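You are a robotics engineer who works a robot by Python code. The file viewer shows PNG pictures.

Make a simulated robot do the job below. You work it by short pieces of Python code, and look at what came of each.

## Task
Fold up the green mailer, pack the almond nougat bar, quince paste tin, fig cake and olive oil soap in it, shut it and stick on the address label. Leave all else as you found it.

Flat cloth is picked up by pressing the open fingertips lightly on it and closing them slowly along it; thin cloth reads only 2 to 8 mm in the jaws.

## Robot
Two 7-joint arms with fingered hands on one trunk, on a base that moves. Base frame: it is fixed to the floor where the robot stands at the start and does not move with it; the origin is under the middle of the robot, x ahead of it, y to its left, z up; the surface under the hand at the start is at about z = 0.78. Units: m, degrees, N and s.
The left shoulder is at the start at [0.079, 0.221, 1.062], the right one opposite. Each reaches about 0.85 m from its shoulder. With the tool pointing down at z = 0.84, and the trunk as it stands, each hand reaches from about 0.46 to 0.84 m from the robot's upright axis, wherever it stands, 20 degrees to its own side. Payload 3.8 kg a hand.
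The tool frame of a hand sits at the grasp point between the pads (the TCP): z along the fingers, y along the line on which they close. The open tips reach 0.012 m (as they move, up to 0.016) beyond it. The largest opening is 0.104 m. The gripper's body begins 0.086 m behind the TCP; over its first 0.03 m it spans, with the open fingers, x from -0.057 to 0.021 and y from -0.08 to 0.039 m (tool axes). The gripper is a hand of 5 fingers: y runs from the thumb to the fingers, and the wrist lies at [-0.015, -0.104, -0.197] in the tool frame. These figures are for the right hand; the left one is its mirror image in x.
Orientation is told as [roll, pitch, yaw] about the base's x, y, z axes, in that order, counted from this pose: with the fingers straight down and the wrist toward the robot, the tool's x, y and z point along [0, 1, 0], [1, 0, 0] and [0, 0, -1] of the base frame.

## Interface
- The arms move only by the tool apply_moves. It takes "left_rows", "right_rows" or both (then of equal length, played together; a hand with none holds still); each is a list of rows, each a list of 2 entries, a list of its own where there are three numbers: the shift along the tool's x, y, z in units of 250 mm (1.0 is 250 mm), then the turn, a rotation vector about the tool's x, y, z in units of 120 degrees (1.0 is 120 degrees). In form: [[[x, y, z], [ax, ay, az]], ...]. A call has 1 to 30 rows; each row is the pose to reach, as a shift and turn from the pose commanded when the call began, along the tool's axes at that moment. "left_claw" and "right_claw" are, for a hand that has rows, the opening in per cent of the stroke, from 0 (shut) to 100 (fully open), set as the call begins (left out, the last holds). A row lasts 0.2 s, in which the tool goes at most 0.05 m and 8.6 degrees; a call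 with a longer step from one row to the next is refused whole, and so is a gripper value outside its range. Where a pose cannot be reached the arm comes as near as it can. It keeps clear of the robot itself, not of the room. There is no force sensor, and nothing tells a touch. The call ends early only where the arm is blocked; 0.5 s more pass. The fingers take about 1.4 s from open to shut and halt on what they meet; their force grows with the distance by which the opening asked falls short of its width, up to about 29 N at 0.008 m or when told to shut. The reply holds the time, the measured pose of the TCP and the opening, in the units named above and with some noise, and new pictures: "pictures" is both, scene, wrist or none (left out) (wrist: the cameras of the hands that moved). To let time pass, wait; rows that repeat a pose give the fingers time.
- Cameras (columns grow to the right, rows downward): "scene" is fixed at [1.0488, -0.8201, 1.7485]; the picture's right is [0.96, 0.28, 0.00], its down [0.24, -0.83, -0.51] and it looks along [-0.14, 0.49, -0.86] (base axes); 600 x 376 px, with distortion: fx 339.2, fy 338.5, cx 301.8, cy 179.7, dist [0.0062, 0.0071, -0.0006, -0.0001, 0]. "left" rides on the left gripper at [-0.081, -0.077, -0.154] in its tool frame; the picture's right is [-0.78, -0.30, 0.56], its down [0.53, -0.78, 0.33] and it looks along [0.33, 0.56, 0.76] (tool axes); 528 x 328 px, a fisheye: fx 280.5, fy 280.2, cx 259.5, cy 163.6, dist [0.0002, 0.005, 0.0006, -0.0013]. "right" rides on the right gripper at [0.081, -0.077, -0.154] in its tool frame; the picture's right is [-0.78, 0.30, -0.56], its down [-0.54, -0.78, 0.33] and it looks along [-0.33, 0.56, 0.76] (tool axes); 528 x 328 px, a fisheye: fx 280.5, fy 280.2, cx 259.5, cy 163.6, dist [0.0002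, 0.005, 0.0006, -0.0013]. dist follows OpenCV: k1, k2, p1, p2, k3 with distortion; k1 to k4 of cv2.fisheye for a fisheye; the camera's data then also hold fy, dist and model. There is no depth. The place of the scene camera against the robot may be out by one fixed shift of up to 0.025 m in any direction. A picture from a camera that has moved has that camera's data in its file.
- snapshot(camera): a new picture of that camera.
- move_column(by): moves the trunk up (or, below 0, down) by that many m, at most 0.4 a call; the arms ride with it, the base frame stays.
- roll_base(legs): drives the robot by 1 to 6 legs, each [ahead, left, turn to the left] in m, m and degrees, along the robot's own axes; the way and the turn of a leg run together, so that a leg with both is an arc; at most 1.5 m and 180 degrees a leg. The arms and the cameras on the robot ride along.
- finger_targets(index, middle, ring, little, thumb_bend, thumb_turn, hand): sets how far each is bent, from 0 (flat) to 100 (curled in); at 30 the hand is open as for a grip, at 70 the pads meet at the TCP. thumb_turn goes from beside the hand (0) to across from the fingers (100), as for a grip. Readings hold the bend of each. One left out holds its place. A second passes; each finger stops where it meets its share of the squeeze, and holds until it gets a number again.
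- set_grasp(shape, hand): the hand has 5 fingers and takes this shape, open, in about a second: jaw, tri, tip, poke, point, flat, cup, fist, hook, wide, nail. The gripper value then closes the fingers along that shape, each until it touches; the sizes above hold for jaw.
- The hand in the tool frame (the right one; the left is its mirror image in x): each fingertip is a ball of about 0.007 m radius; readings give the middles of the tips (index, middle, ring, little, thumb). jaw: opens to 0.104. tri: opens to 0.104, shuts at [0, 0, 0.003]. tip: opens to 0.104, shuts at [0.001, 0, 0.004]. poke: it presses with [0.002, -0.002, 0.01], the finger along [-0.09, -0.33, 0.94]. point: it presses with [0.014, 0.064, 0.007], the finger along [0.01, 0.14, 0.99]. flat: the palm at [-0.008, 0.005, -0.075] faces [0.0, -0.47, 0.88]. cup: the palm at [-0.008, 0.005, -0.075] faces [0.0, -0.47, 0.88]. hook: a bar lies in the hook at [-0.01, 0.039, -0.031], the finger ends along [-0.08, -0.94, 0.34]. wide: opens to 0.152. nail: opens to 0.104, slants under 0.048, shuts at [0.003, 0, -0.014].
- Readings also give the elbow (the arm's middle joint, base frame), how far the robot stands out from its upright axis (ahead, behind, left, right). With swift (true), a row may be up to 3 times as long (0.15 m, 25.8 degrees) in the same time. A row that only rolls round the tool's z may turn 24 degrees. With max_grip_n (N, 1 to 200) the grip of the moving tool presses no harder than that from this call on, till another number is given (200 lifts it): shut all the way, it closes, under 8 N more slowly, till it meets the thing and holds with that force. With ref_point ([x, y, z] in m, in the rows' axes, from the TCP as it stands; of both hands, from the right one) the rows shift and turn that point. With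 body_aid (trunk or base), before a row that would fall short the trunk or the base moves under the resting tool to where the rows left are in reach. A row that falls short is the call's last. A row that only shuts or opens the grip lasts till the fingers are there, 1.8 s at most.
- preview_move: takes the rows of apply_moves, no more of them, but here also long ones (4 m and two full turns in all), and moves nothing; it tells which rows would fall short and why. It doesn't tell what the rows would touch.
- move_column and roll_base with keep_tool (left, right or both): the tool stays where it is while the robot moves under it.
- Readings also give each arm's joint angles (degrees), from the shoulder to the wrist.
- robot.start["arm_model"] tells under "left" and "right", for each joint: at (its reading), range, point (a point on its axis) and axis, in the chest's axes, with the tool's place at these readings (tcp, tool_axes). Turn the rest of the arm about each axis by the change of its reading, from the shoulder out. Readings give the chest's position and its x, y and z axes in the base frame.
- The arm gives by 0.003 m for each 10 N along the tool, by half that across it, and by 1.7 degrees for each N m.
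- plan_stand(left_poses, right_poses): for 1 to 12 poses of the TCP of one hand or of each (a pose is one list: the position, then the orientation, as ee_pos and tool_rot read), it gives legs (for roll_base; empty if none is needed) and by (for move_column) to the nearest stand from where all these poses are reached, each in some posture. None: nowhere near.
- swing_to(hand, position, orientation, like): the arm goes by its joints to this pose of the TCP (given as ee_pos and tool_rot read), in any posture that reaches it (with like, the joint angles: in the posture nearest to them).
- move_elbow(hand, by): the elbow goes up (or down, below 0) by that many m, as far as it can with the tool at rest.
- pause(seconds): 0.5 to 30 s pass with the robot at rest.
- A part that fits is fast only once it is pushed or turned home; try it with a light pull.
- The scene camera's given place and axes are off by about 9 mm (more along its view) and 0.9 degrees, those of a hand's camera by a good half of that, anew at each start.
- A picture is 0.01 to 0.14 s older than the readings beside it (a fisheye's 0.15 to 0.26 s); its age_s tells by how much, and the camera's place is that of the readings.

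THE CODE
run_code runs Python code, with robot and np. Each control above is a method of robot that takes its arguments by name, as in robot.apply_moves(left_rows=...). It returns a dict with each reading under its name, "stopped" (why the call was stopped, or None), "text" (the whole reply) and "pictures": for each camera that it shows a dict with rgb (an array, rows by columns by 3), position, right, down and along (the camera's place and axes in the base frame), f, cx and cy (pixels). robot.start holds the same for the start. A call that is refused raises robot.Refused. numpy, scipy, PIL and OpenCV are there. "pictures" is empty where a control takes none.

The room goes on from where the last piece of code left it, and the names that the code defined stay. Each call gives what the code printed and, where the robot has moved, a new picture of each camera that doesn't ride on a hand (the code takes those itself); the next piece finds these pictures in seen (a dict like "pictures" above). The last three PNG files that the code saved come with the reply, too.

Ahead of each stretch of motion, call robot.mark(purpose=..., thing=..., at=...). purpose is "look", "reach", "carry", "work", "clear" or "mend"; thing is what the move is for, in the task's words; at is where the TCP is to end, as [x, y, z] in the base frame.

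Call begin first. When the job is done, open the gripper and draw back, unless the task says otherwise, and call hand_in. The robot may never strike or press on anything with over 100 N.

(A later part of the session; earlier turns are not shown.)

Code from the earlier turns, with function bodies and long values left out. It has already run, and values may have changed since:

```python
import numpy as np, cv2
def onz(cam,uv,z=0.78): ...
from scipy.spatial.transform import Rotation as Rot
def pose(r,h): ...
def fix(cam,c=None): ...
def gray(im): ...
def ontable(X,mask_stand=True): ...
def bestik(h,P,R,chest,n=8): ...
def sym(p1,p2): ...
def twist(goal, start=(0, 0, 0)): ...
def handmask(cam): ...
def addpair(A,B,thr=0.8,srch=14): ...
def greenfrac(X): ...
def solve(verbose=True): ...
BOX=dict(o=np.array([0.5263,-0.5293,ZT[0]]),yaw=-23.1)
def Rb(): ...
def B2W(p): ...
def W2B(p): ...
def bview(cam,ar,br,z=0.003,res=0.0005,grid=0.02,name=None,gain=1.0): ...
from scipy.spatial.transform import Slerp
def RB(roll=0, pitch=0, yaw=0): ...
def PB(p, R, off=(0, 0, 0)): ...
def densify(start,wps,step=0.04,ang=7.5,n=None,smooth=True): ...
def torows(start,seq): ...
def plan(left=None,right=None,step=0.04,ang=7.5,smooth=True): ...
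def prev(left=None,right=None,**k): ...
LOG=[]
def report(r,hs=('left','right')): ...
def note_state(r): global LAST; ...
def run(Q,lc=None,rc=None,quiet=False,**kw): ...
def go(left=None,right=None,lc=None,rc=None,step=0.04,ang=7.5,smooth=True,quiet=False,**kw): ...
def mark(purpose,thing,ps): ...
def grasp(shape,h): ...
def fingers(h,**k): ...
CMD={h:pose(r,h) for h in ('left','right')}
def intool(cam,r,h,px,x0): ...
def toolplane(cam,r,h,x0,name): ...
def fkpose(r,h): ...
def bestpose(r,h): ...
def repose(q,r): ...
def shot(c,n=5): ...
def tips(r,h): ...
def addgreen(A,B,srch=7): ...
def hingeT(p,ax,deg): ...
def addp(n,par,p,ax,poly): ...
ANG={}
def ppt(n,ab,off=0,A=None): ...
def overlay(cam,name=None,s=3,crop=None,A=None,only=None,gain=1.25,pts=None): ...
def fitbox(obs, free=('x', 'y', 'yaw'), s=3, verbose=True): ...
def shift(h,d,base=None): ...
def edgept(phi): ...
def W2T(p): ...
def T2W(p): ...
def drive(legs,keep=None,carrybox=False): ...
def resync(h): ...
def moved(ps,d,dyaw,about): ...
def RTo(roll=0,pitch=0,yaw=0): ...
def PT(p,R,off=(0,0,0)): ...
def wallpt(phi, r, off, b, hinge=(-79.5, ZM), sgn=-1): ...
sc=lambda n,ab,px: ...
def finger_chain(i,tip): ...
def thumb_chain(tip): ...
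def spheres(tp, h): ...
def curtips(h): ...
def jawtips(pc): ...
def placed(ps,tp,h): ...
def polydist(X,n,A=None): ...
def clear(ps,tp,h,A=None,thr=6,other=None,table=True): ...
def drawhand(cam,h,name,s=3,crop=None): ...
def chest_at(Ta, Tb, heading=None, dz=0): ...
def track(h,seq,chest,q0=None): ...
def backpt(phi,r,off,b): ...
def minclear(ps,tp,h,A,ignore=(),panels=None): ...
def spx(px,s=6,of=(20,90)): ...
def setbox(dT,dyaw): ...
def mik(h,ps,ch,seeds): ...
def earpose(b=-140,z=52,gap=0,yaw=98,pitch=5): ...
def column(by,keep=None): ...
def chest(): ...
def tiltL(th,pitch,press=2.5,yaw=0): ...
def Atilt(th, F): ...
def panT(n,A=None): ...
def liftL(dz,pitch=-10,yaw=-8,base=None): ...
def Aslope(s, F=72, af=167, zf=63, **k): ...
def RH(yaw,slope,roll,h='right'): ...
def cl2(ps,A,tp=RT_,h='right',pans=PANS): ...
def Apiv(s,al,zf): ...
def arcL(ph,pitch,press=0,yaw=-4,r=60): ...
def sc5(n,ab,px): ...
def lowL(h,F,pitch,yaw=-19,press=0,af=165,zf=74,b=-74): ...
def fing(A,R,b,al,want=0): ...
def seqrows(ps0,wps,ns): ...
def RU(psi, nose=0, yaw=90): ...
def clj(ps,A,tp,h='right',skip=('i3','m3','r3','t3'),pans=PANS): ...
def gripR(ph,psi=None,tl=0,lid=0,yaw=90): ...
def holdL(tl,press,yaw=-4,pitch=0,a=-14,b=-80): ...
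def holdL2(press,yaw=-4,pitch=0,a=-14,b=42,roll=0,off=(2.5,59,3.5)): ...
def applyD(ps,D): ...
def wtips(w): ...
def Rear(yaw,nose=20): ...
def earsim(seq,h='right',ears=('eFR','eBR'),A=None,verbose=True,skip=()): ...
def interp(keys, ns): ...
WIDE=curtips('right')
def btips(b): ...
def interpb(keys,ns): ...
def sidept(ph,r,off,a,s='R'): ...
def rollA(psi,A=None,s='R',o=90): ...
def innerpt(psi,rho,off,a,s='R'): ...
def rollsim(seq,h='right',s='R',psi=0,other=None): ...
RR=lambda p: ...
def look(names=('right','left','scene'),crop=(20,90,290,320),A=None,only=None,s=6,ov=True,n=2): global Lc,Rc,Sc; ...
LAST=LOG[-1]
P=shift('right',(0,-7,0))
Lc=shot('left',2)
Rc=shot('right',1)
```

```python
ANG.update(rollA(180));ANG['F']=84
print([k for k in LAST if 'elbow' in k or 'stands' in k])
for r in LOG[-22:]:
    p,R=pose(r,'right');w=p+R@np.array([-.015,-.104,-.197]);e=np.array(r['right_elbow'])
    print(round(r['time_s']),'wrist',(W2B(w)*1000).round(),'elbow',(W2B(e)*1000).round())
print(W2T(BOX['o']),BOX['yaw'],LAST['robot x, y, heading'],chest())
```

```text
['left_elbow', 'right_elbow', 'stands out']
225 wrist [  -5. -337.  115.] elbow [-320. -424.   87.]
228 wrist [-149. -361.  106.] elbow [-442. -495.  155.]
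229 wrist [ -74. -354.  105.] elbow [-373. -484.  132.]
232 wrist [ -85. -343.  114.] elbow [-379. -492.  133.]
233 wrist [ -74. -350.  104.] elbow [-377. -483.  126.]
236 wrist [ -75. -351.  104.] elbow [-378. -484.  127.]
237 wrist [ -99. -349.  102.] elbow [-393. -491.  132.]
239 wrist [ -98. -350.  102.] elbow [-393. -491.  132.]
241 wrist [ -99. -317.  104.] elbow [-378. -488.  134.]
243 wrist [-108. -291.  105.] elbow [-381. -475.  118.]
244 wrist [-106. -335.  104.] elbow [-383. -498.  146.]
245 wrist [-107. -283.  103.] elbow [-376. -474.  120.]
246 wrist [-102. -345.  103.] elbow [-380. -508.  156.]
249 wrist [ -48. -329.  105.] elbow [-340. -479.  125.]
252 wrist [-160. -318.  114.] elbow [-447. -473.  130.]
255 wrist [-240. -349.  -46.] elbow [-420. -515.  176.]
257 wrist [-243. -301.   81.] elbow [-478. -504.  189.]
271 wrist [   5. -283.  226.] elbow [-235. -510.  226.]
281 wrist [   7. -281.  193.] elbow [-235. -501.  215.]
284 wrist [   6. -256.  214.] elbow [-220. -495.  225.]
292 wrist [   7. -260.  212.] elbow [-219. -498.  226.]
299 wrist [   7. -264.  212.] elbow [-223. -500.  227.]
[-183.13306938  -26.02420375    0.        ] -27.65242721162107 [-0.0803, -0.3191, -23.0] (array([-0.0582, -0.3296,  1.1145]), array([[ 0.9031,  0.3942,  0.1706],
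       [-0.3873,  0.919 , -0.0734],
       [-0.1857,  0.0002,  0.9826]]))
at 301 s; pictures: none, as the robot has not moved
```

```python
def MIR(ps):
    p=W2B(ps[0])*np.array([1,-1,1]);R=Rb()@np.diag([1,-1,1.])@Rb().T@ps[1]@np.diag([-1,1,1.]);return (B2W(p),R)
OLD=dict(o=BOX['o'].copy(),yaw=BOX['yaw'])
L1=shift('left',(-3,6,103))
newo=T2W(np.array([-176.,-40.,0]));newo[2]=OLD['o'][2];newyaw=-23.1+4.3
PRn=moved(CMD['right'],newo-OLD['o'],newyaw-OLD['yaw'],OLD['o'])
BOX['o']=newo.copy();BOX['yaw']=newyaw
IX=WIDE[0];TH=WIDE[4];zt=56
K0=MIR(PB((-105,-212,zt),Rear(75),TH));K1=MIR(PB((-104,-175,zt),Rear(75),TH));K2=MIR(PB((-62,-172,zt),Rear(76),TH));K3=MIR(PB((-66,-172,zt),Rear(88),TH))
sl=Slerp([0,1],Rot.from_matrix([L1[1],K0[1]]))
L2=(B2W(np.array([-60,150,135])/1000),sl(0.5).as_matrix());L3=(B2W(np.array([-32,238,100])/1000),sl(0.88).as_matrix())
print(np.degrees(Rot.from_matrix(L1[1].T@K0[1]).magnitude()))
Q=densify(L1,[L2,L3,K0],0.04,7.5,smooth=True)
for p in Q:print((W2B(p[0])*1000).round().tolist(),clear(p,WIDE,'left',thr=12,other=(PRn,curtips('right'),'right')))
prev(left=[L1,L2,L3,K0,K1,K2,K3],right=[PRn]);
print(track('left',[L1,L2,L3,K0,K1,K2,K3],chest()))
NEW=dict(o=BOX['o'].copy(),yaw=BOX['yaw'])
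```

```text
73.51766073687129
[-73.0, 72.0, 120.0] {}
[-71.0, 90.0, 128.0] {}
[-68.0, 110.0, 132.0] {}
[-64.0, 130.0, 135.0] {}
[-60.0, 152.0, 135.0] {}
[-54.0, 179.0, 132.0] {}
[-46.0, 210.0, 123.0] {}
[-37.0, 233.0, 110.0] {}
[-29.0, 237.0, 92.0] {}
[-21.0, 221.0, 51.0] {'l3-iL': 11}
17 rows: left hand would fall short: row 4, 5, 6, 7, 8, 9, 10, 11, 12, 13, 14, 15, 16 (row 4: joint 4 at its end (1 is at the shoulder); short by 0.007 m and 4.0 degrees; another posture of the arm reaches the last pose; with body_aid the robot looks for a place from which the rows are in reach)
left fingertips at the last pose, as now bent (base frame): [[0.47, -0.37, 0.833], [0.473, -0.365, 0.816], [0.477, -0.357, 0.803], [0.48, -0.334, 0.794], [0.36, -0.333, 0.828]]
right fingertips at the last pose, as now bent (base frame): [[0.3, -0.596, 0.816], [0.316, -0.601, 0.817], [0.331, -0.606, 0.82], [0.345, -0.611, 0.832], [0.3, -0.615, 0.814]]
[(0, 0, [49, 32, -52, 141, 23, -112, 62]), (28, 8, [-3, 68, 8, 141, 65, -54, 61]), (0, 0, [-33, 40, 30, 134, 86, -36, 31]), (0, 0, [-28, 35, 18, 126, 94, -29, 18]), (0, 0, [-27, 37, 11, 129, 81, -23, 30]), (0, 0, [-15, 39, 5, 122, 79, -25, 34]), (0, 0, [-8, 45, 0, 116, 100, -31, 16])]
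at 303 s; pictures: scene
```

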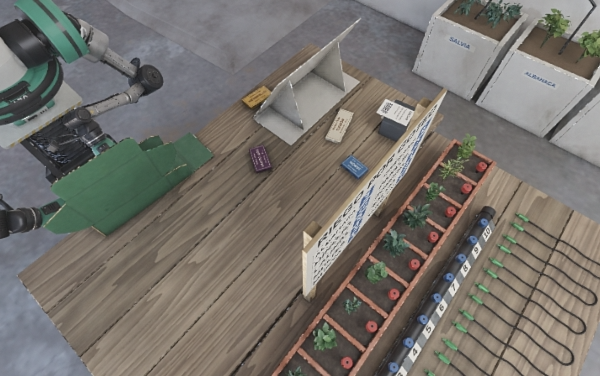

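```python
L1=shift('left',(8,14,40))
sl=Slerp([0,1],Rot.from_matrix([L1[1],K1[1]]))
L2=(B2W(np.array([-34,118,56])/1000),sl(0.5).as_matrix())
Q=densify(L1,[L2,K1],0.04,7.5,smooth=True)
for i,p in enumerate([L1]+Q):
    f=min(1,i/5);BOX['o']=OLD['o']*(1-f)+NEW['o']*f;BOX['yaw']=OLD['yaw']*(1-f)+NEW['yaw']*f
    print((W2B(p[0])*1000).round().tolist(),clear(p,WIDE,'left',thr=14,other=(PRn,curtips('right'),'right')))
prev(left=[L1,L2,K1,K2,K3],right=[PRn]);
print(track('left',[L1]+Q,chest()))
```

```text
[-64.0, 37.0, 46.0] {}
[-59.0, 54.0, 49.0] {}
[-53.0, 70.0, 52.0] {}
[-47.0, 86.0, 54.0] {}
[-40.0, 102.0, 56.0] {}
[-34.0, 118.0, 56.0] {}
[-30.0, 130.0, 56.0] {'t2-eFL': 13, 't0-eFL': 10}
[-27.0, 143.0, 55.0] {'t2-eFL': 9, 't0-eFL': 8}
[-24.0, 156.0, 54.0] {'t2-eFL': 9, 't0-eFL': 8, 't3-eFL': 13}
[-22.0, 170.0, 53.0] {'t2-eFL': 9, 't0-eFL': 10, 't3-eFL': 11}
[-20.0, 184.0, 51.0] {'t2-eFL': 11, 't3-eFL': 10, 'l3-iL': 11, 'l3-table': 14}
14 rows: every row is in reach
left fingertips at the last pose, as now bent (base frame): [[0.47, -0.37, 0.833], [0.473, -0.365, 0.816], [0.477, -0.357, 0.803], [0.48, -0.334, 0.794], [0.36, -0.333, 0.828]]
right fingertips at the last pose, as now bent (base frame): [[0.3, -0.596, 0.816], [0.316, -0.601, 0.817], [0.331, -0.606, 0.82], [0.345, -0.612, 0.831], [0.3, -0.615, 0.814]]
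[(0, 0, [30, 30, -46, 138, 8, -102, 51]), (0, 0, [25, 34, -39, 140, 12, -94, 54]), (2, 0, [19, 37, -31, 141, 17, -86, 55]), (5, 1, [11, 38, -23, 141, 22, -78, 55]), (5, 1, [3, 39, -14, 141, 27, -69, 55]), (2, 0, [-5, 39, -7, 141, 31, -60, 55]), (0, 0, [-11, 38, -1, 140, 36, -52, 54]), (0, 0, [-17, 38, 4, 138, 44, -43, 52]), (0, 0, [-21, 38, 7, 135, 53, -35, 49]), (0, 0, [-25, 40, 9, 132, 64, -26, 43]), (0, 0, [-28, 44, 9, 129, 83, -17, 32])]
at 306 s; pictures: scene
```

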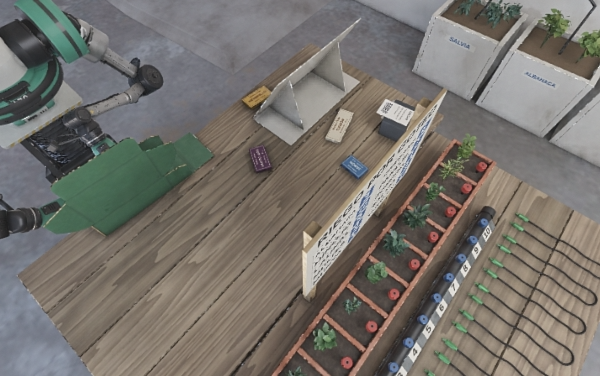

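```python
L2=(B2W(np.array([-34,118,63])/1000),sl(0.5).as_matrix())
mark('clear','green mailer: left hand off the floor',L1)
run({'left':seqrows(CMD['left'],[L1],[2])},quiet=True);resync('left')
grasp('wide','left')
mark('carry','green mailer: turn its left end over the table edge',PRn)
run({'left':seqrows(CMD['left'],[L2],[7]),'right':seqrows(CMD['right'],[PRn],[7])})
resync('left')
look()
```

```text
MSG ["left joints allow a turn about the tool's z of: [250.0, -20.0]"]
left wide [14.0, 17.0, 14.0, 4.0, 0.0, 100.0] [[-5.2, 81.9, -13.3], [11.6, 81.2, -10.7], [28.0, 80.8, -15.1], [45.5, 74.4, -34.4], [1.1, -83.1, -13.2]] 0.1488
MSG ["left joints allow a turn about the tool's z of: [40.0, -60.0]", "right joints allow a turn about the tool's z of: [40.0, -300.0]"]
left tcp [-32.6 118.4  62.3] err [ 1.4  0.4 -0.7] [-0.   0.1 -0.1] w 0.1515 bend [14.0, 16.0, 13.0, 0.0, 0.0, 100.0] q [-2.9, 45.4, -8.4, 142.1, 31.2, -58.7, 61.3]
   tips [[49.7, 126.5, 83.8], [49.6, 138.1, 73.0], [48.6, 155.5, 66.1], [42.7, 181.9, 73.1], [-117.0, 123.2, 70.3]]
right tcp [  -8.6 -128.3   36.2] err [-0.6 -1.2 -0.2] [-0.1  0.1 -0.2] w 0.0111 bend [60.0, 63.0, 64.0, 64.0, 70.0, 100.0] q [61.3, 54.6, -59.4, 100.2, -70.9, 65.8, 116.3]
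   tips [[-15.1, -107.6, 35.2], [2.2, -110.7, 38.0], [19.4, -112.4, 39.8], [33.8, -113.9, 51.8], [-10.3, -126.2, 34.7]]
at 311 s; pictures: scene, a.png, b.png, c.png
```

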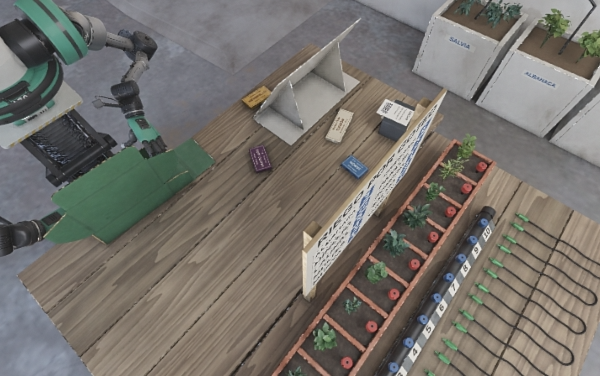

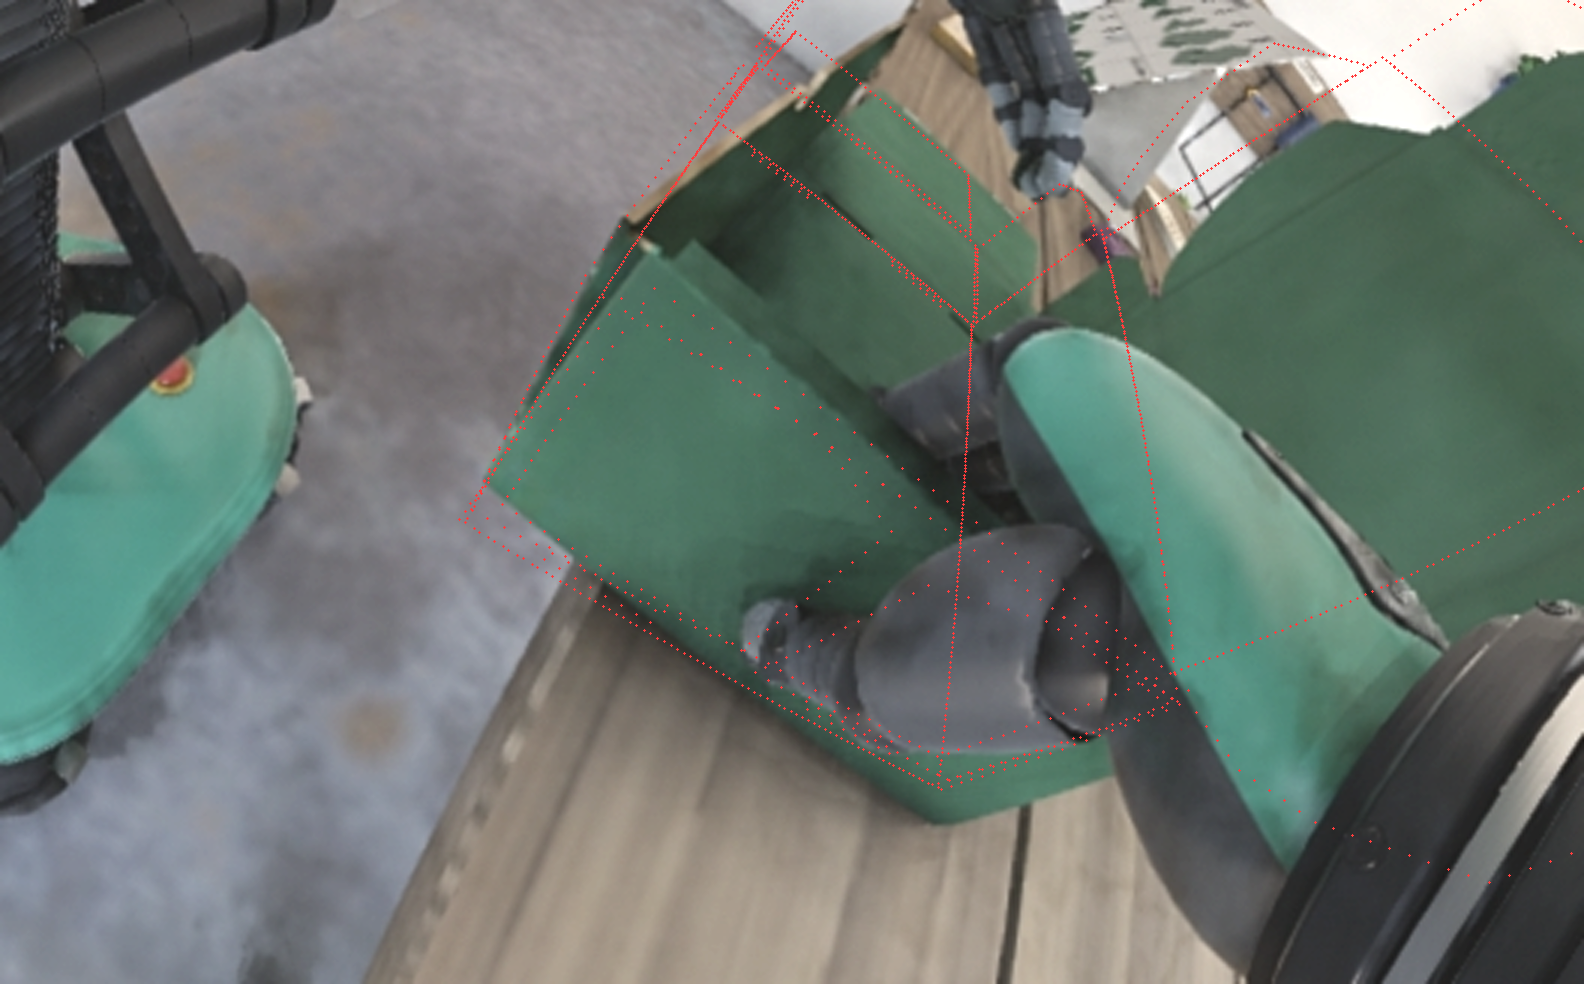

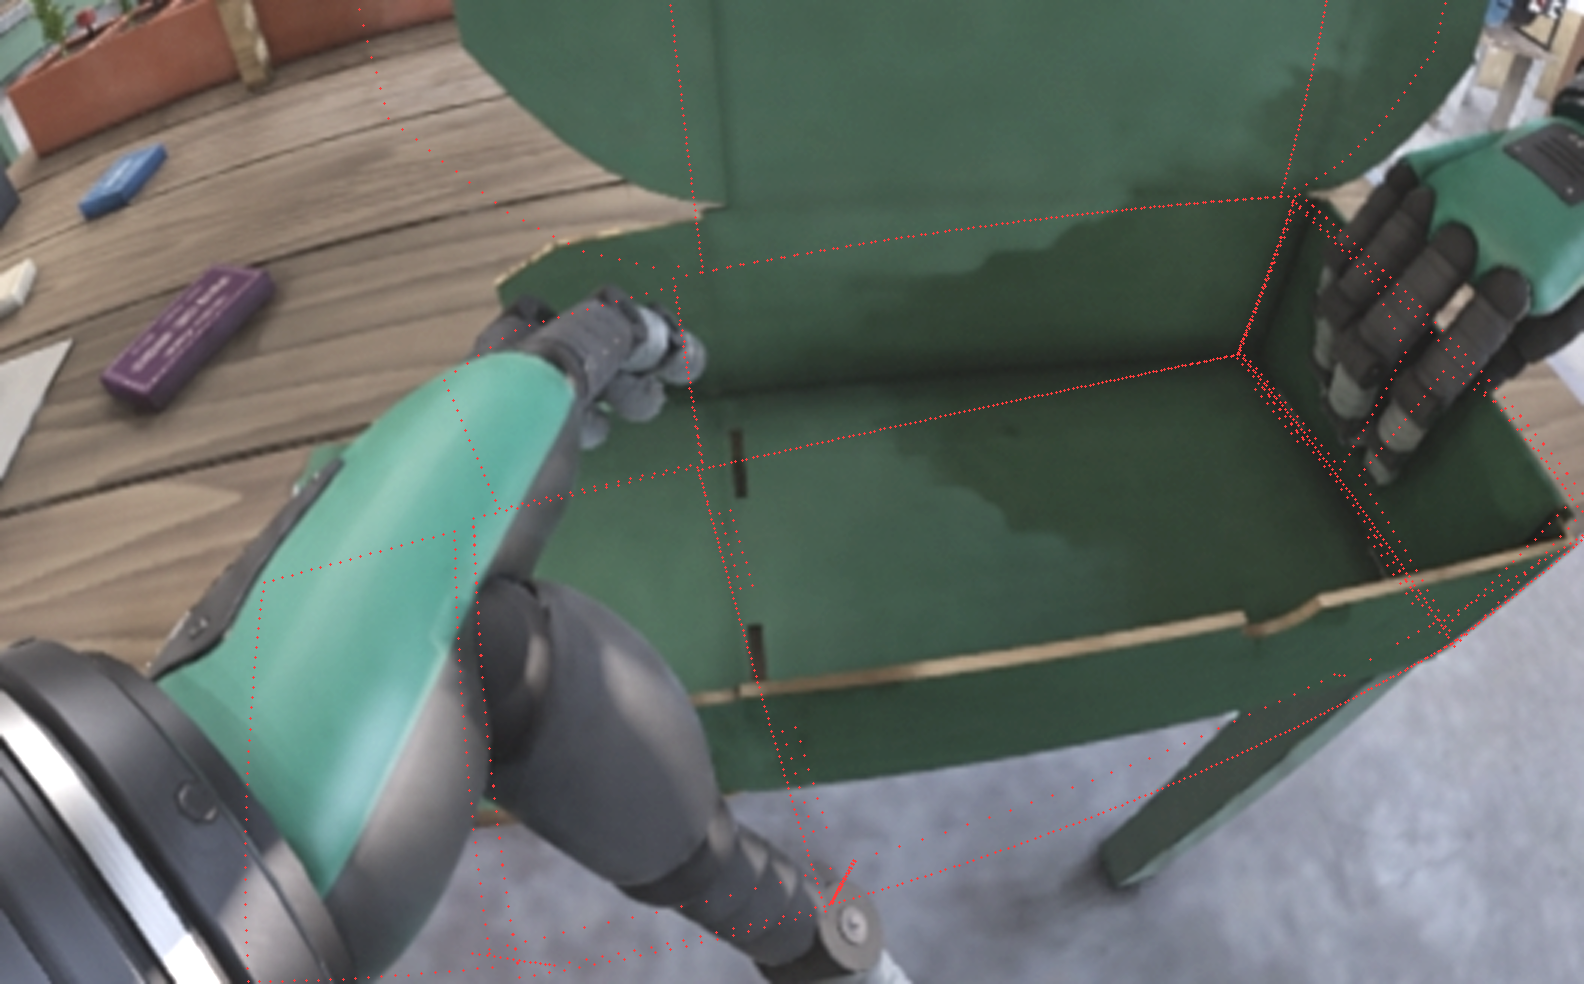

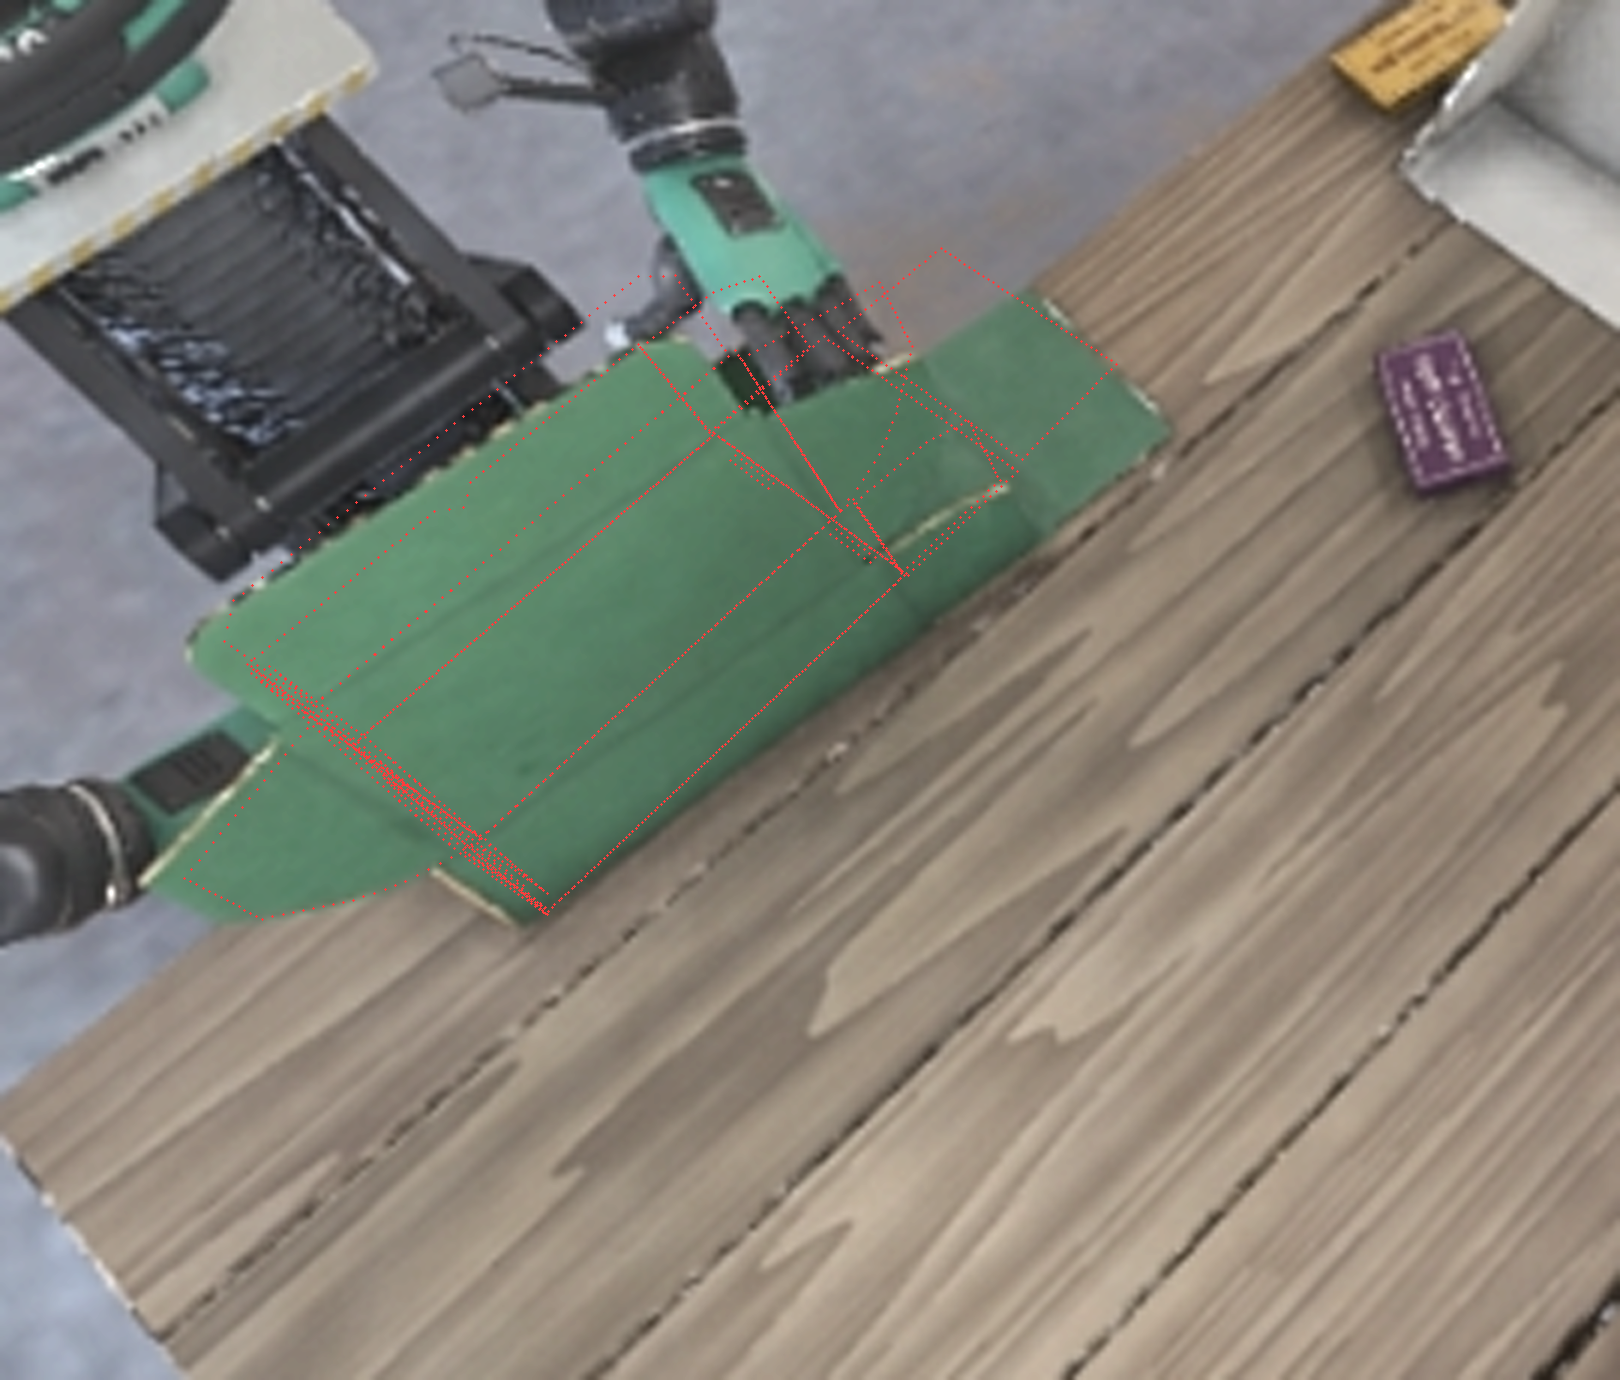

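```python
obs=[(Lc,'base',(58,117.5),(736,430)),(Lc,'base',(26,117.5),(741,497)),(Lc,'base',(-26,117.5),(755,625)),(Lc,'F',(-163,120.5),(740,690)),(Lc,'F',(-163,11),(1243,618)),(Lc,'F',(-163,-11),(1322,602)),(Lc,'lid',(165,112),(722,205)),(Lc,'base',(-79.5,122.5),(735,793)),
(Rc,'oR',(-81,-122.5),(483,483)),(Rc,'oR',(81,-122.5),(935,825)),sc('iL',(74,295),(1175,432)),sc('dR',(286,-187),(140,882)),sc('dL',(286,187),(915,355))]
fitbox(obs,free=('x','y','yaw','F','B','lid'))
print(W2T(BOX['o']));report(LAST)
overlay(Lc,'b.png');
```

```text
{'x': 366.2, 'y': -503.9, 'yaw': -27.8, 'F': 83.2, 'B': 90.9, 'lid': -6.3} res px [-1.0, 0.4, -0.6, 0.0, -1.0, -0.0, -0.4, 0.6, 1.4, -0.6, 0.2, -0.5, 1.7, -0.1, 5.4, -2.0, 0.2, -0.6, -0.4, -0.7, 0.2, 0.5, -0.6, 0.4, 0.7, -0.6]
[-157.25234524  -39.50362396    0.        ]
left tcp [-69.3 109.8  62.3] err [-0.3 -0.1 -0.6] [-0.  0. -0.] w 0.1515 bend [14.0, 16.0, 13.0, 0.0, 0.0, 100.0] q [-2.9, 45.4, -8.4, 142.1, 31.2, -58.7, 61.3]
   tips [[10.7, 130.6, 83.8], [8.8, 142.1, 73.0], [5.1, 159.1, 66.1], [-4.8, 184.3, 73.1], [-153.4, 101.4, 70.3]]
right tcp [  -7.1 -130.1   36.2] err [-0.4 -1.3 -0.2] [-0.1  0.1 -0.2] w 0.0111 bend [60.0, 63.0, 64.0, 64.0, 70.0, 100.0] q [61.3, 54.6, -59.4, 100.2, -70.9, 65.8, 116.3]
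   tips [[-16.8, -110.7, 35.2], [0.8, -111.0, 38.0], [18.0, -110.0, 39.8], [32.5, -109.3, 51.8], [-9.1, -128.3, 34.7]]
at 311 s; pictures: b.png
```

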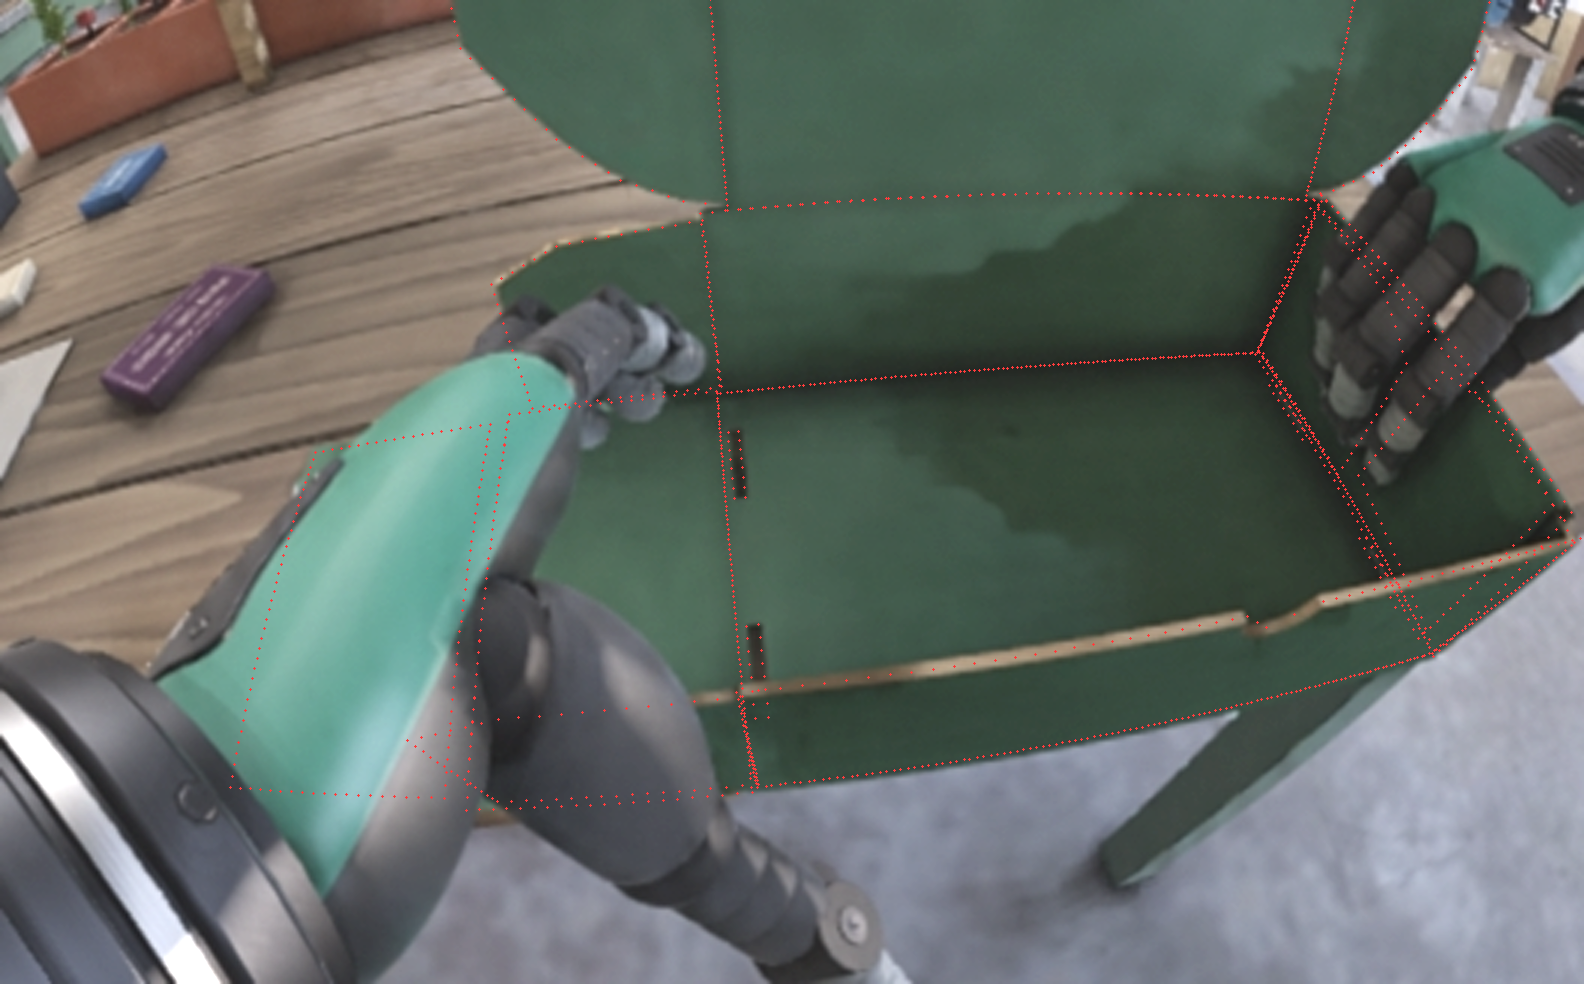

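```python
CUR=dict(o=BOX['o'].copy(),yaw=BOX['yaw'])
def setbox(B):BOX['o']=B['o'].copy();BOX['yaw']=B['yaw']
P2=MIR(PB((104,-224,59),Rear(97),IX));P3=MIR(PB((105,-166,59),Rear(101),IX))
sl=Slerp([0,1],Rot.from_matrix([CMD['left'][1],P2[1]]))
P1=(B2W(np.array([-30,205,62])/1000),sl(0.55).as_matrix())
Q=densify(CMD['left'],[P1,P2,P3],0.04,7.5,smooth=True)
for p in Q:print((W2B(p[0])*1000).round().tolist(),clear(p,WIDE,'left',thr=14))
setbox(NEW);P4=MIR(PB((80,-166,59),Rear(104),IX));print(clear(P4,WIDE,'left',dict(ANG,eBL=12),thr=14),W2T(P4[0]));setbox(CUR)
prev(left=[P1,P2,P3,P4]);print(track('left',Q[::3]+[P4],chest()))
```

```text
[-59.0, 151.0, 63.0] {}
[-46.0, 183.0, 63.0] {}
[-32.0, 204.0, 62.0] {}
[-10.0, 214.0, 58.0] {}
[14.0, 222.0, 51.0] {}
[21.0, 218.0, 49.0] {'l3-table': 11}
[22.0, 171.0, 49.0] {'i1-eBL': 5, 'i3-eBL': 14, 'i2-eBL': 5, 'l3-table': 11}
{'t3-eFL': 4, 'm2-eBL': 12, 'r3-eBL': 10, 'i2-eBL': -1, 'i3-eBL': 2, 'r2-eBL': 12, 'i1-eBL': 4, 'm3-eBL': 5, 'l3-oL': 9, 'l2-sL': 13, 'l3-sL': 10, 'l2-iL': 12, 'l3-iL': 11, 'l3-table': 11} [-192.15443234  134.56231746   48.79570281]
10 rows: every row is in reach
left fingertips at the last pose, as now bent (base frame): [[0.478, -0.367, 0.837], [0.481, -0.362, 0.82], [0.486, -0.354, 0.806], [0.496, -0.33, 0.796], [0.34, -0.273, 0.832]]
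[(0, 0, [-9, 54, 3, 135, 54, -45, 51]), (0, 0, [6, 55, -3, 104, 111, -47, 6]), (0, 0, [24, 44, -16, 86, 117, -59, -3]), (0, 0, [-1, 52, -4, 106, 121, -47, -3])]
at 311 s; pictures: scene
```

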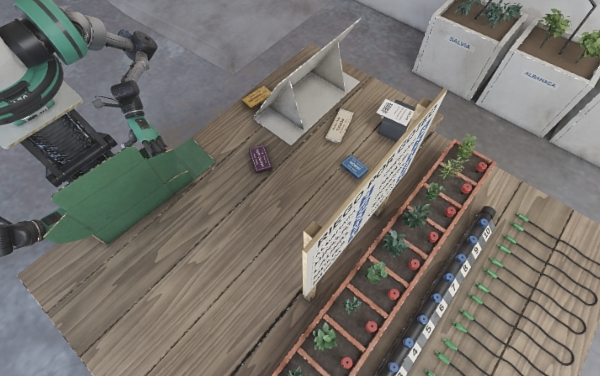

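```python
P3=MIR(PB((106,-170,59),Rear(101),IX))
setbox(NEW);P4=MIR(PB((81,-171,59),Rear(105),IX));setbox(CUR)
mark('reach','green mailer: left back ear',P3)
go(left=[P1,P2,P3],step=0.035,quiet=True);resync('left')
mark('work','green mailer: swing its left end over the table edge',P4)
run({'left':seqrows(CMD['left'],[P4],[6])});resync('left')
setbox(NEW);look(A=dict(ANG,eBL=10))
```

```text
MSG ["left joints allow a turn about the tool's z of: [70.0, -140.0]"]
MSG ["left joints allow a turn about the tool's z of: [100.0, -190.0]"]
left tcp [-47.6 177.4  46.1] err [ 1.2  0.2 -2.7] [ 0.5 -0.1  0.2] w 0.1516 bend [14.0, 16.0, 13.0, 0.0, 0.0, 100.0] q [-0.3, 44.4, 1.6, 105.1, 113.0, -54.3, 0.6]
   tips [[36.6, 180.0, 57.6], [36.3, 183.6, 41.8], [36.9, 194.1, 26.3], [35.5, 220.4, 17.1], [-129.8, 200.1, 52.2]]
at 314 s; pictures: scene, a.png, b.png, c.png
```

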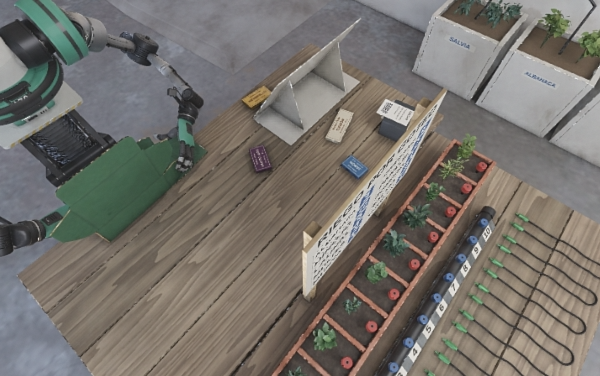

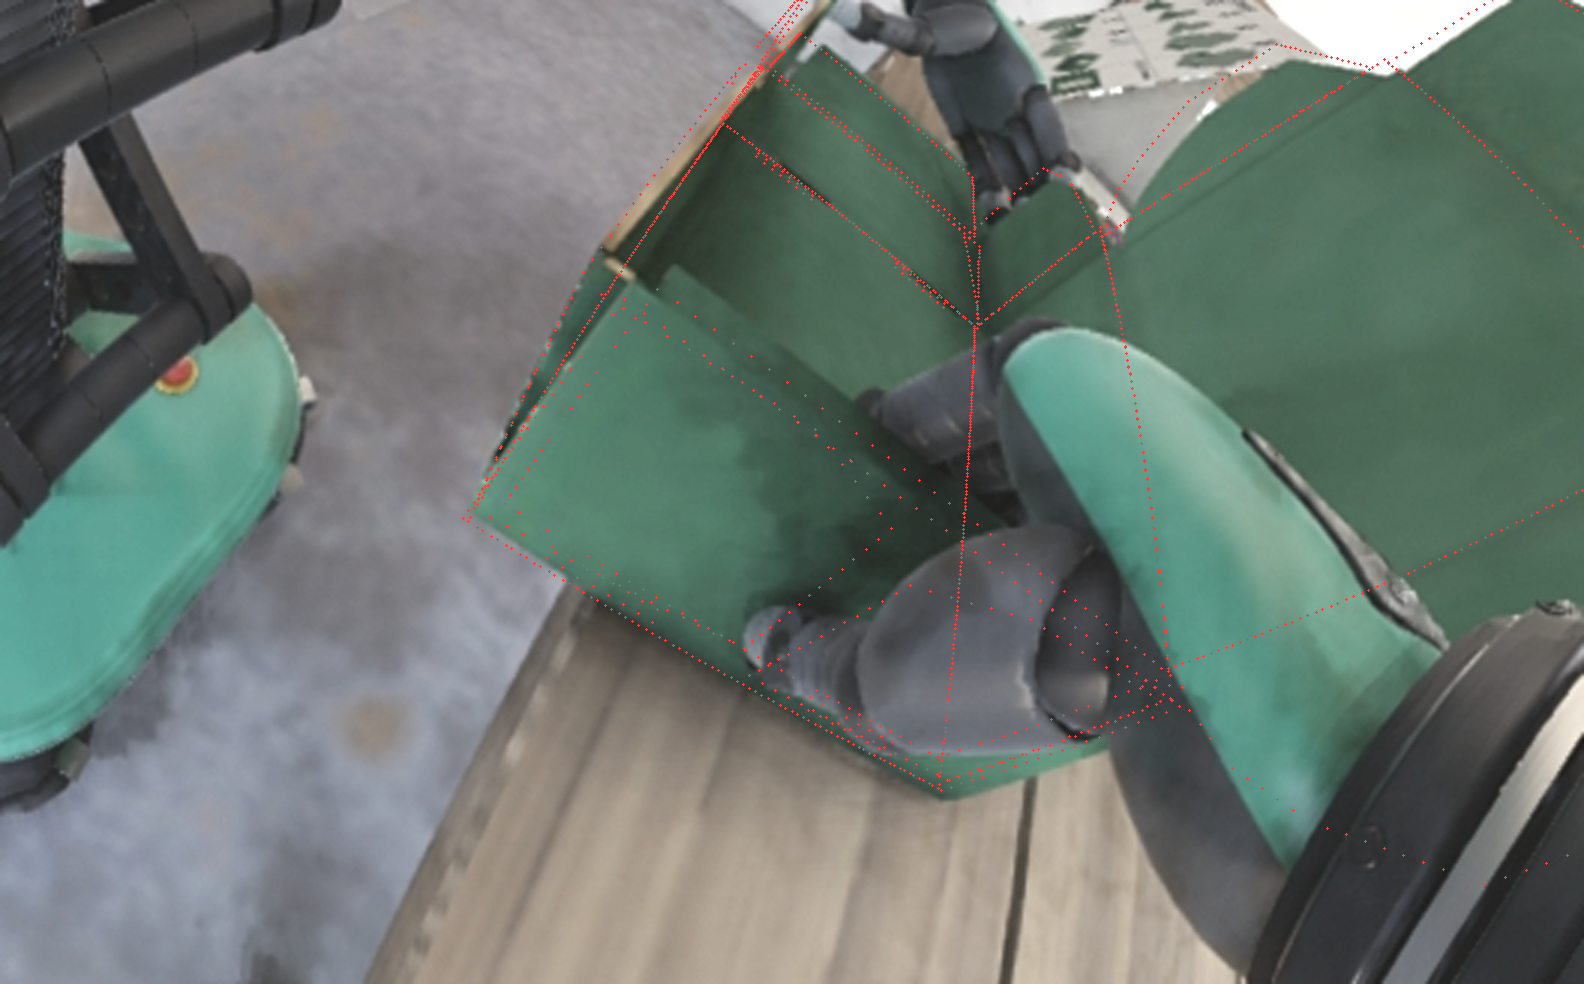

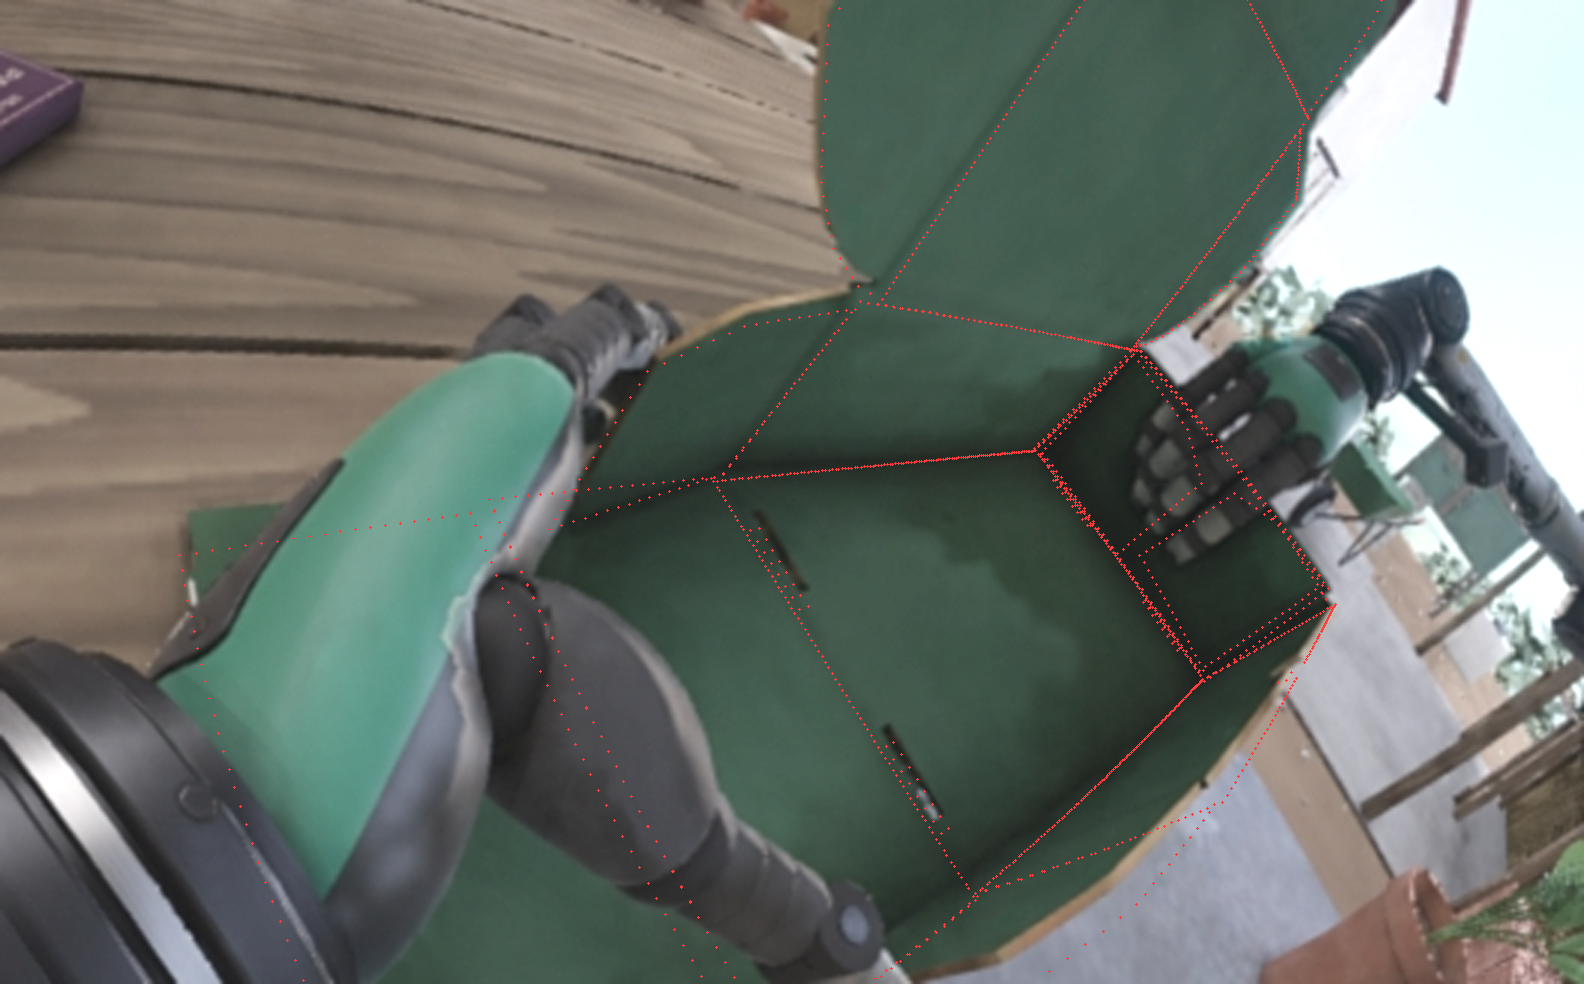

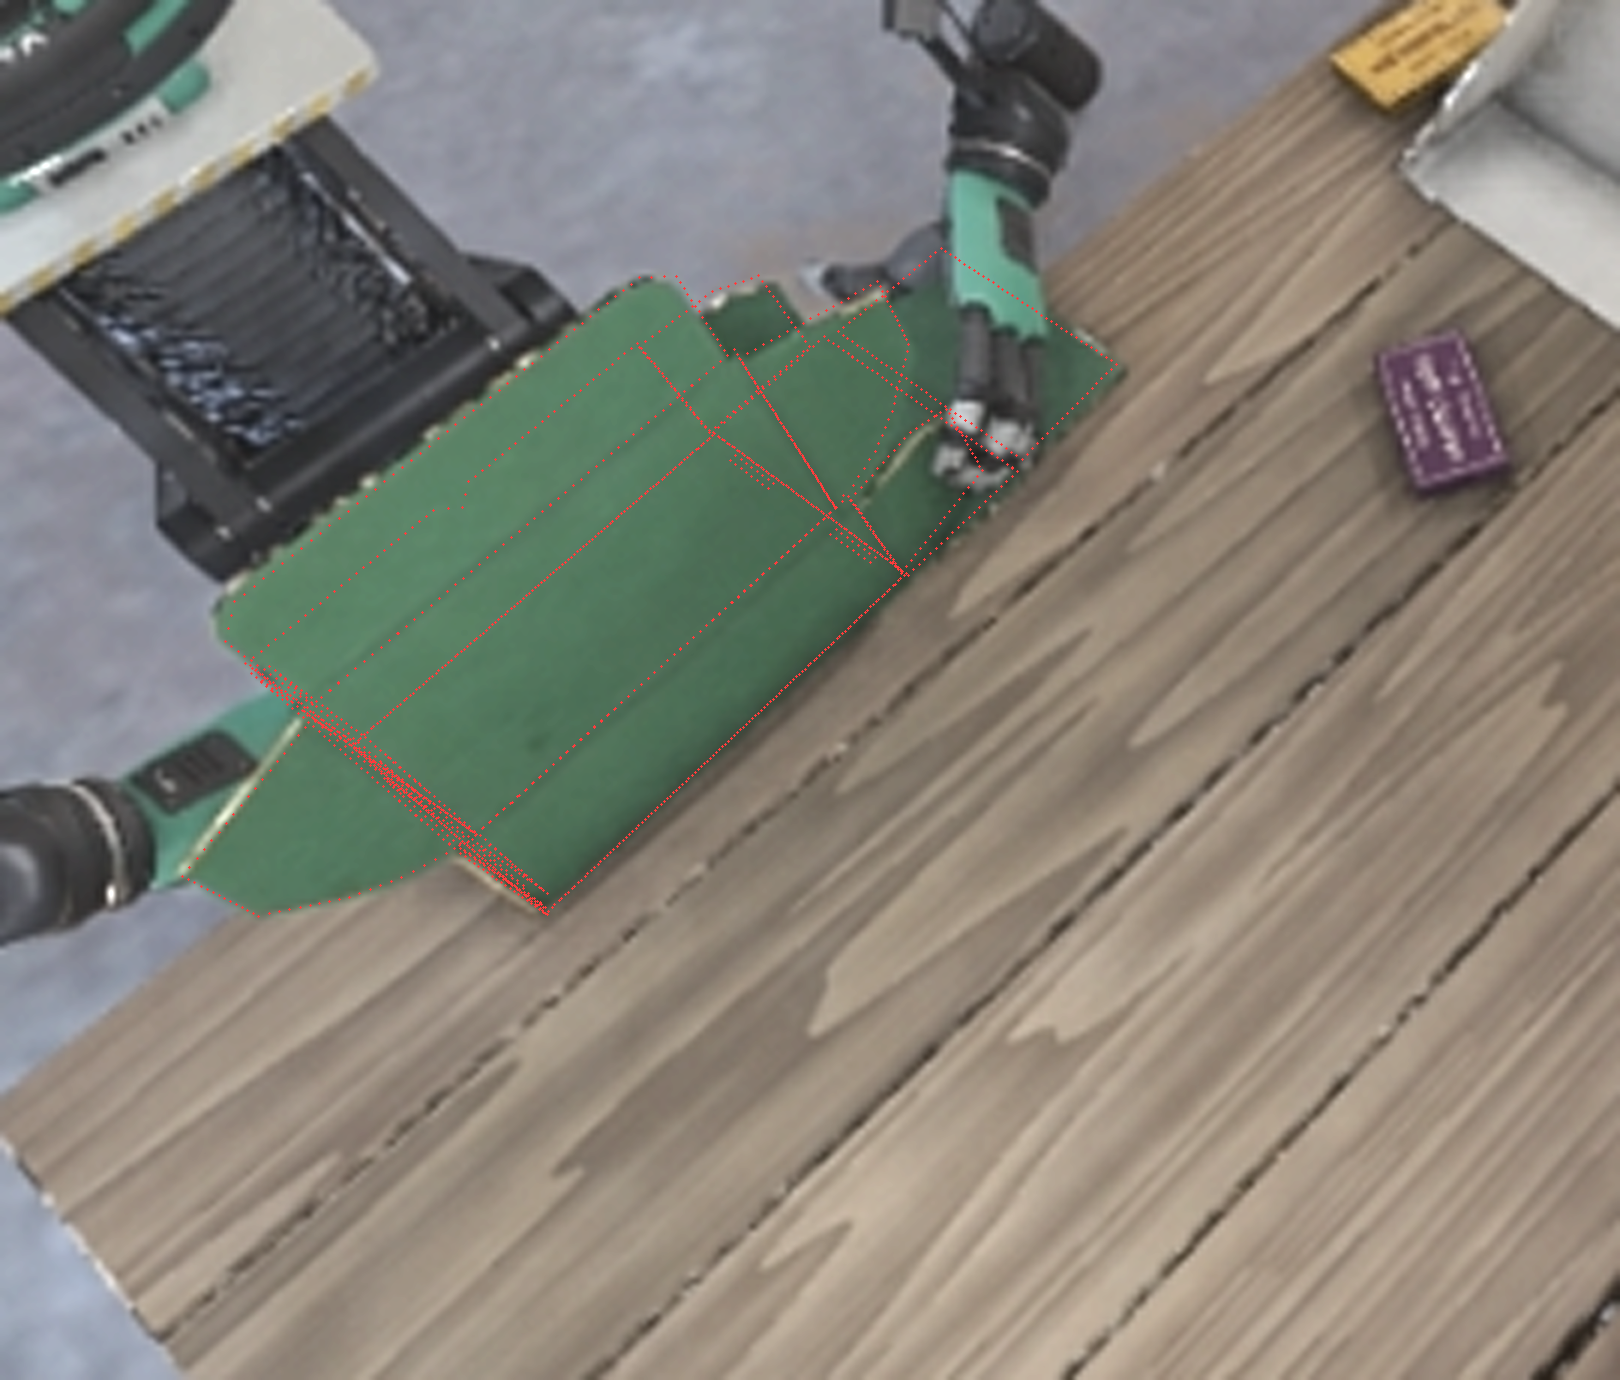

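```python
P=shift('right',(0,9,4))
mark('clear','green mailer: let go of the right wall',P)
run({'right':seqrows(CMD['right'],[P,P],[2,1])},rc=32);resync('right')
look(A=dict(ANG,eBL=10))
```

```text
MSG ["right joints allow a turn about the tool's z of: [40.0, -310.0]"]
right tcp [  -8.4 -118.1   41. ] err [-0.4  0.   0.6] [-0.1  0.1 -0.2] w 0.0469 bend [48.0, 48.0, 50.0, 51.0, 57.0, 100.0] q [62.0, 54.0, -59.5, 101.0, -71.5, 65.6, 118.1]
   tips [[-14.5, -82.5, 43.6], [2.5, -84.4, 44.2], [18.9, -87.9, 47.2], [33.5, -88.1, 58.8], [-7.0, -145.6, 35.4]]
at 315 s; pictures: scene, a.png, b.png, c.png
```

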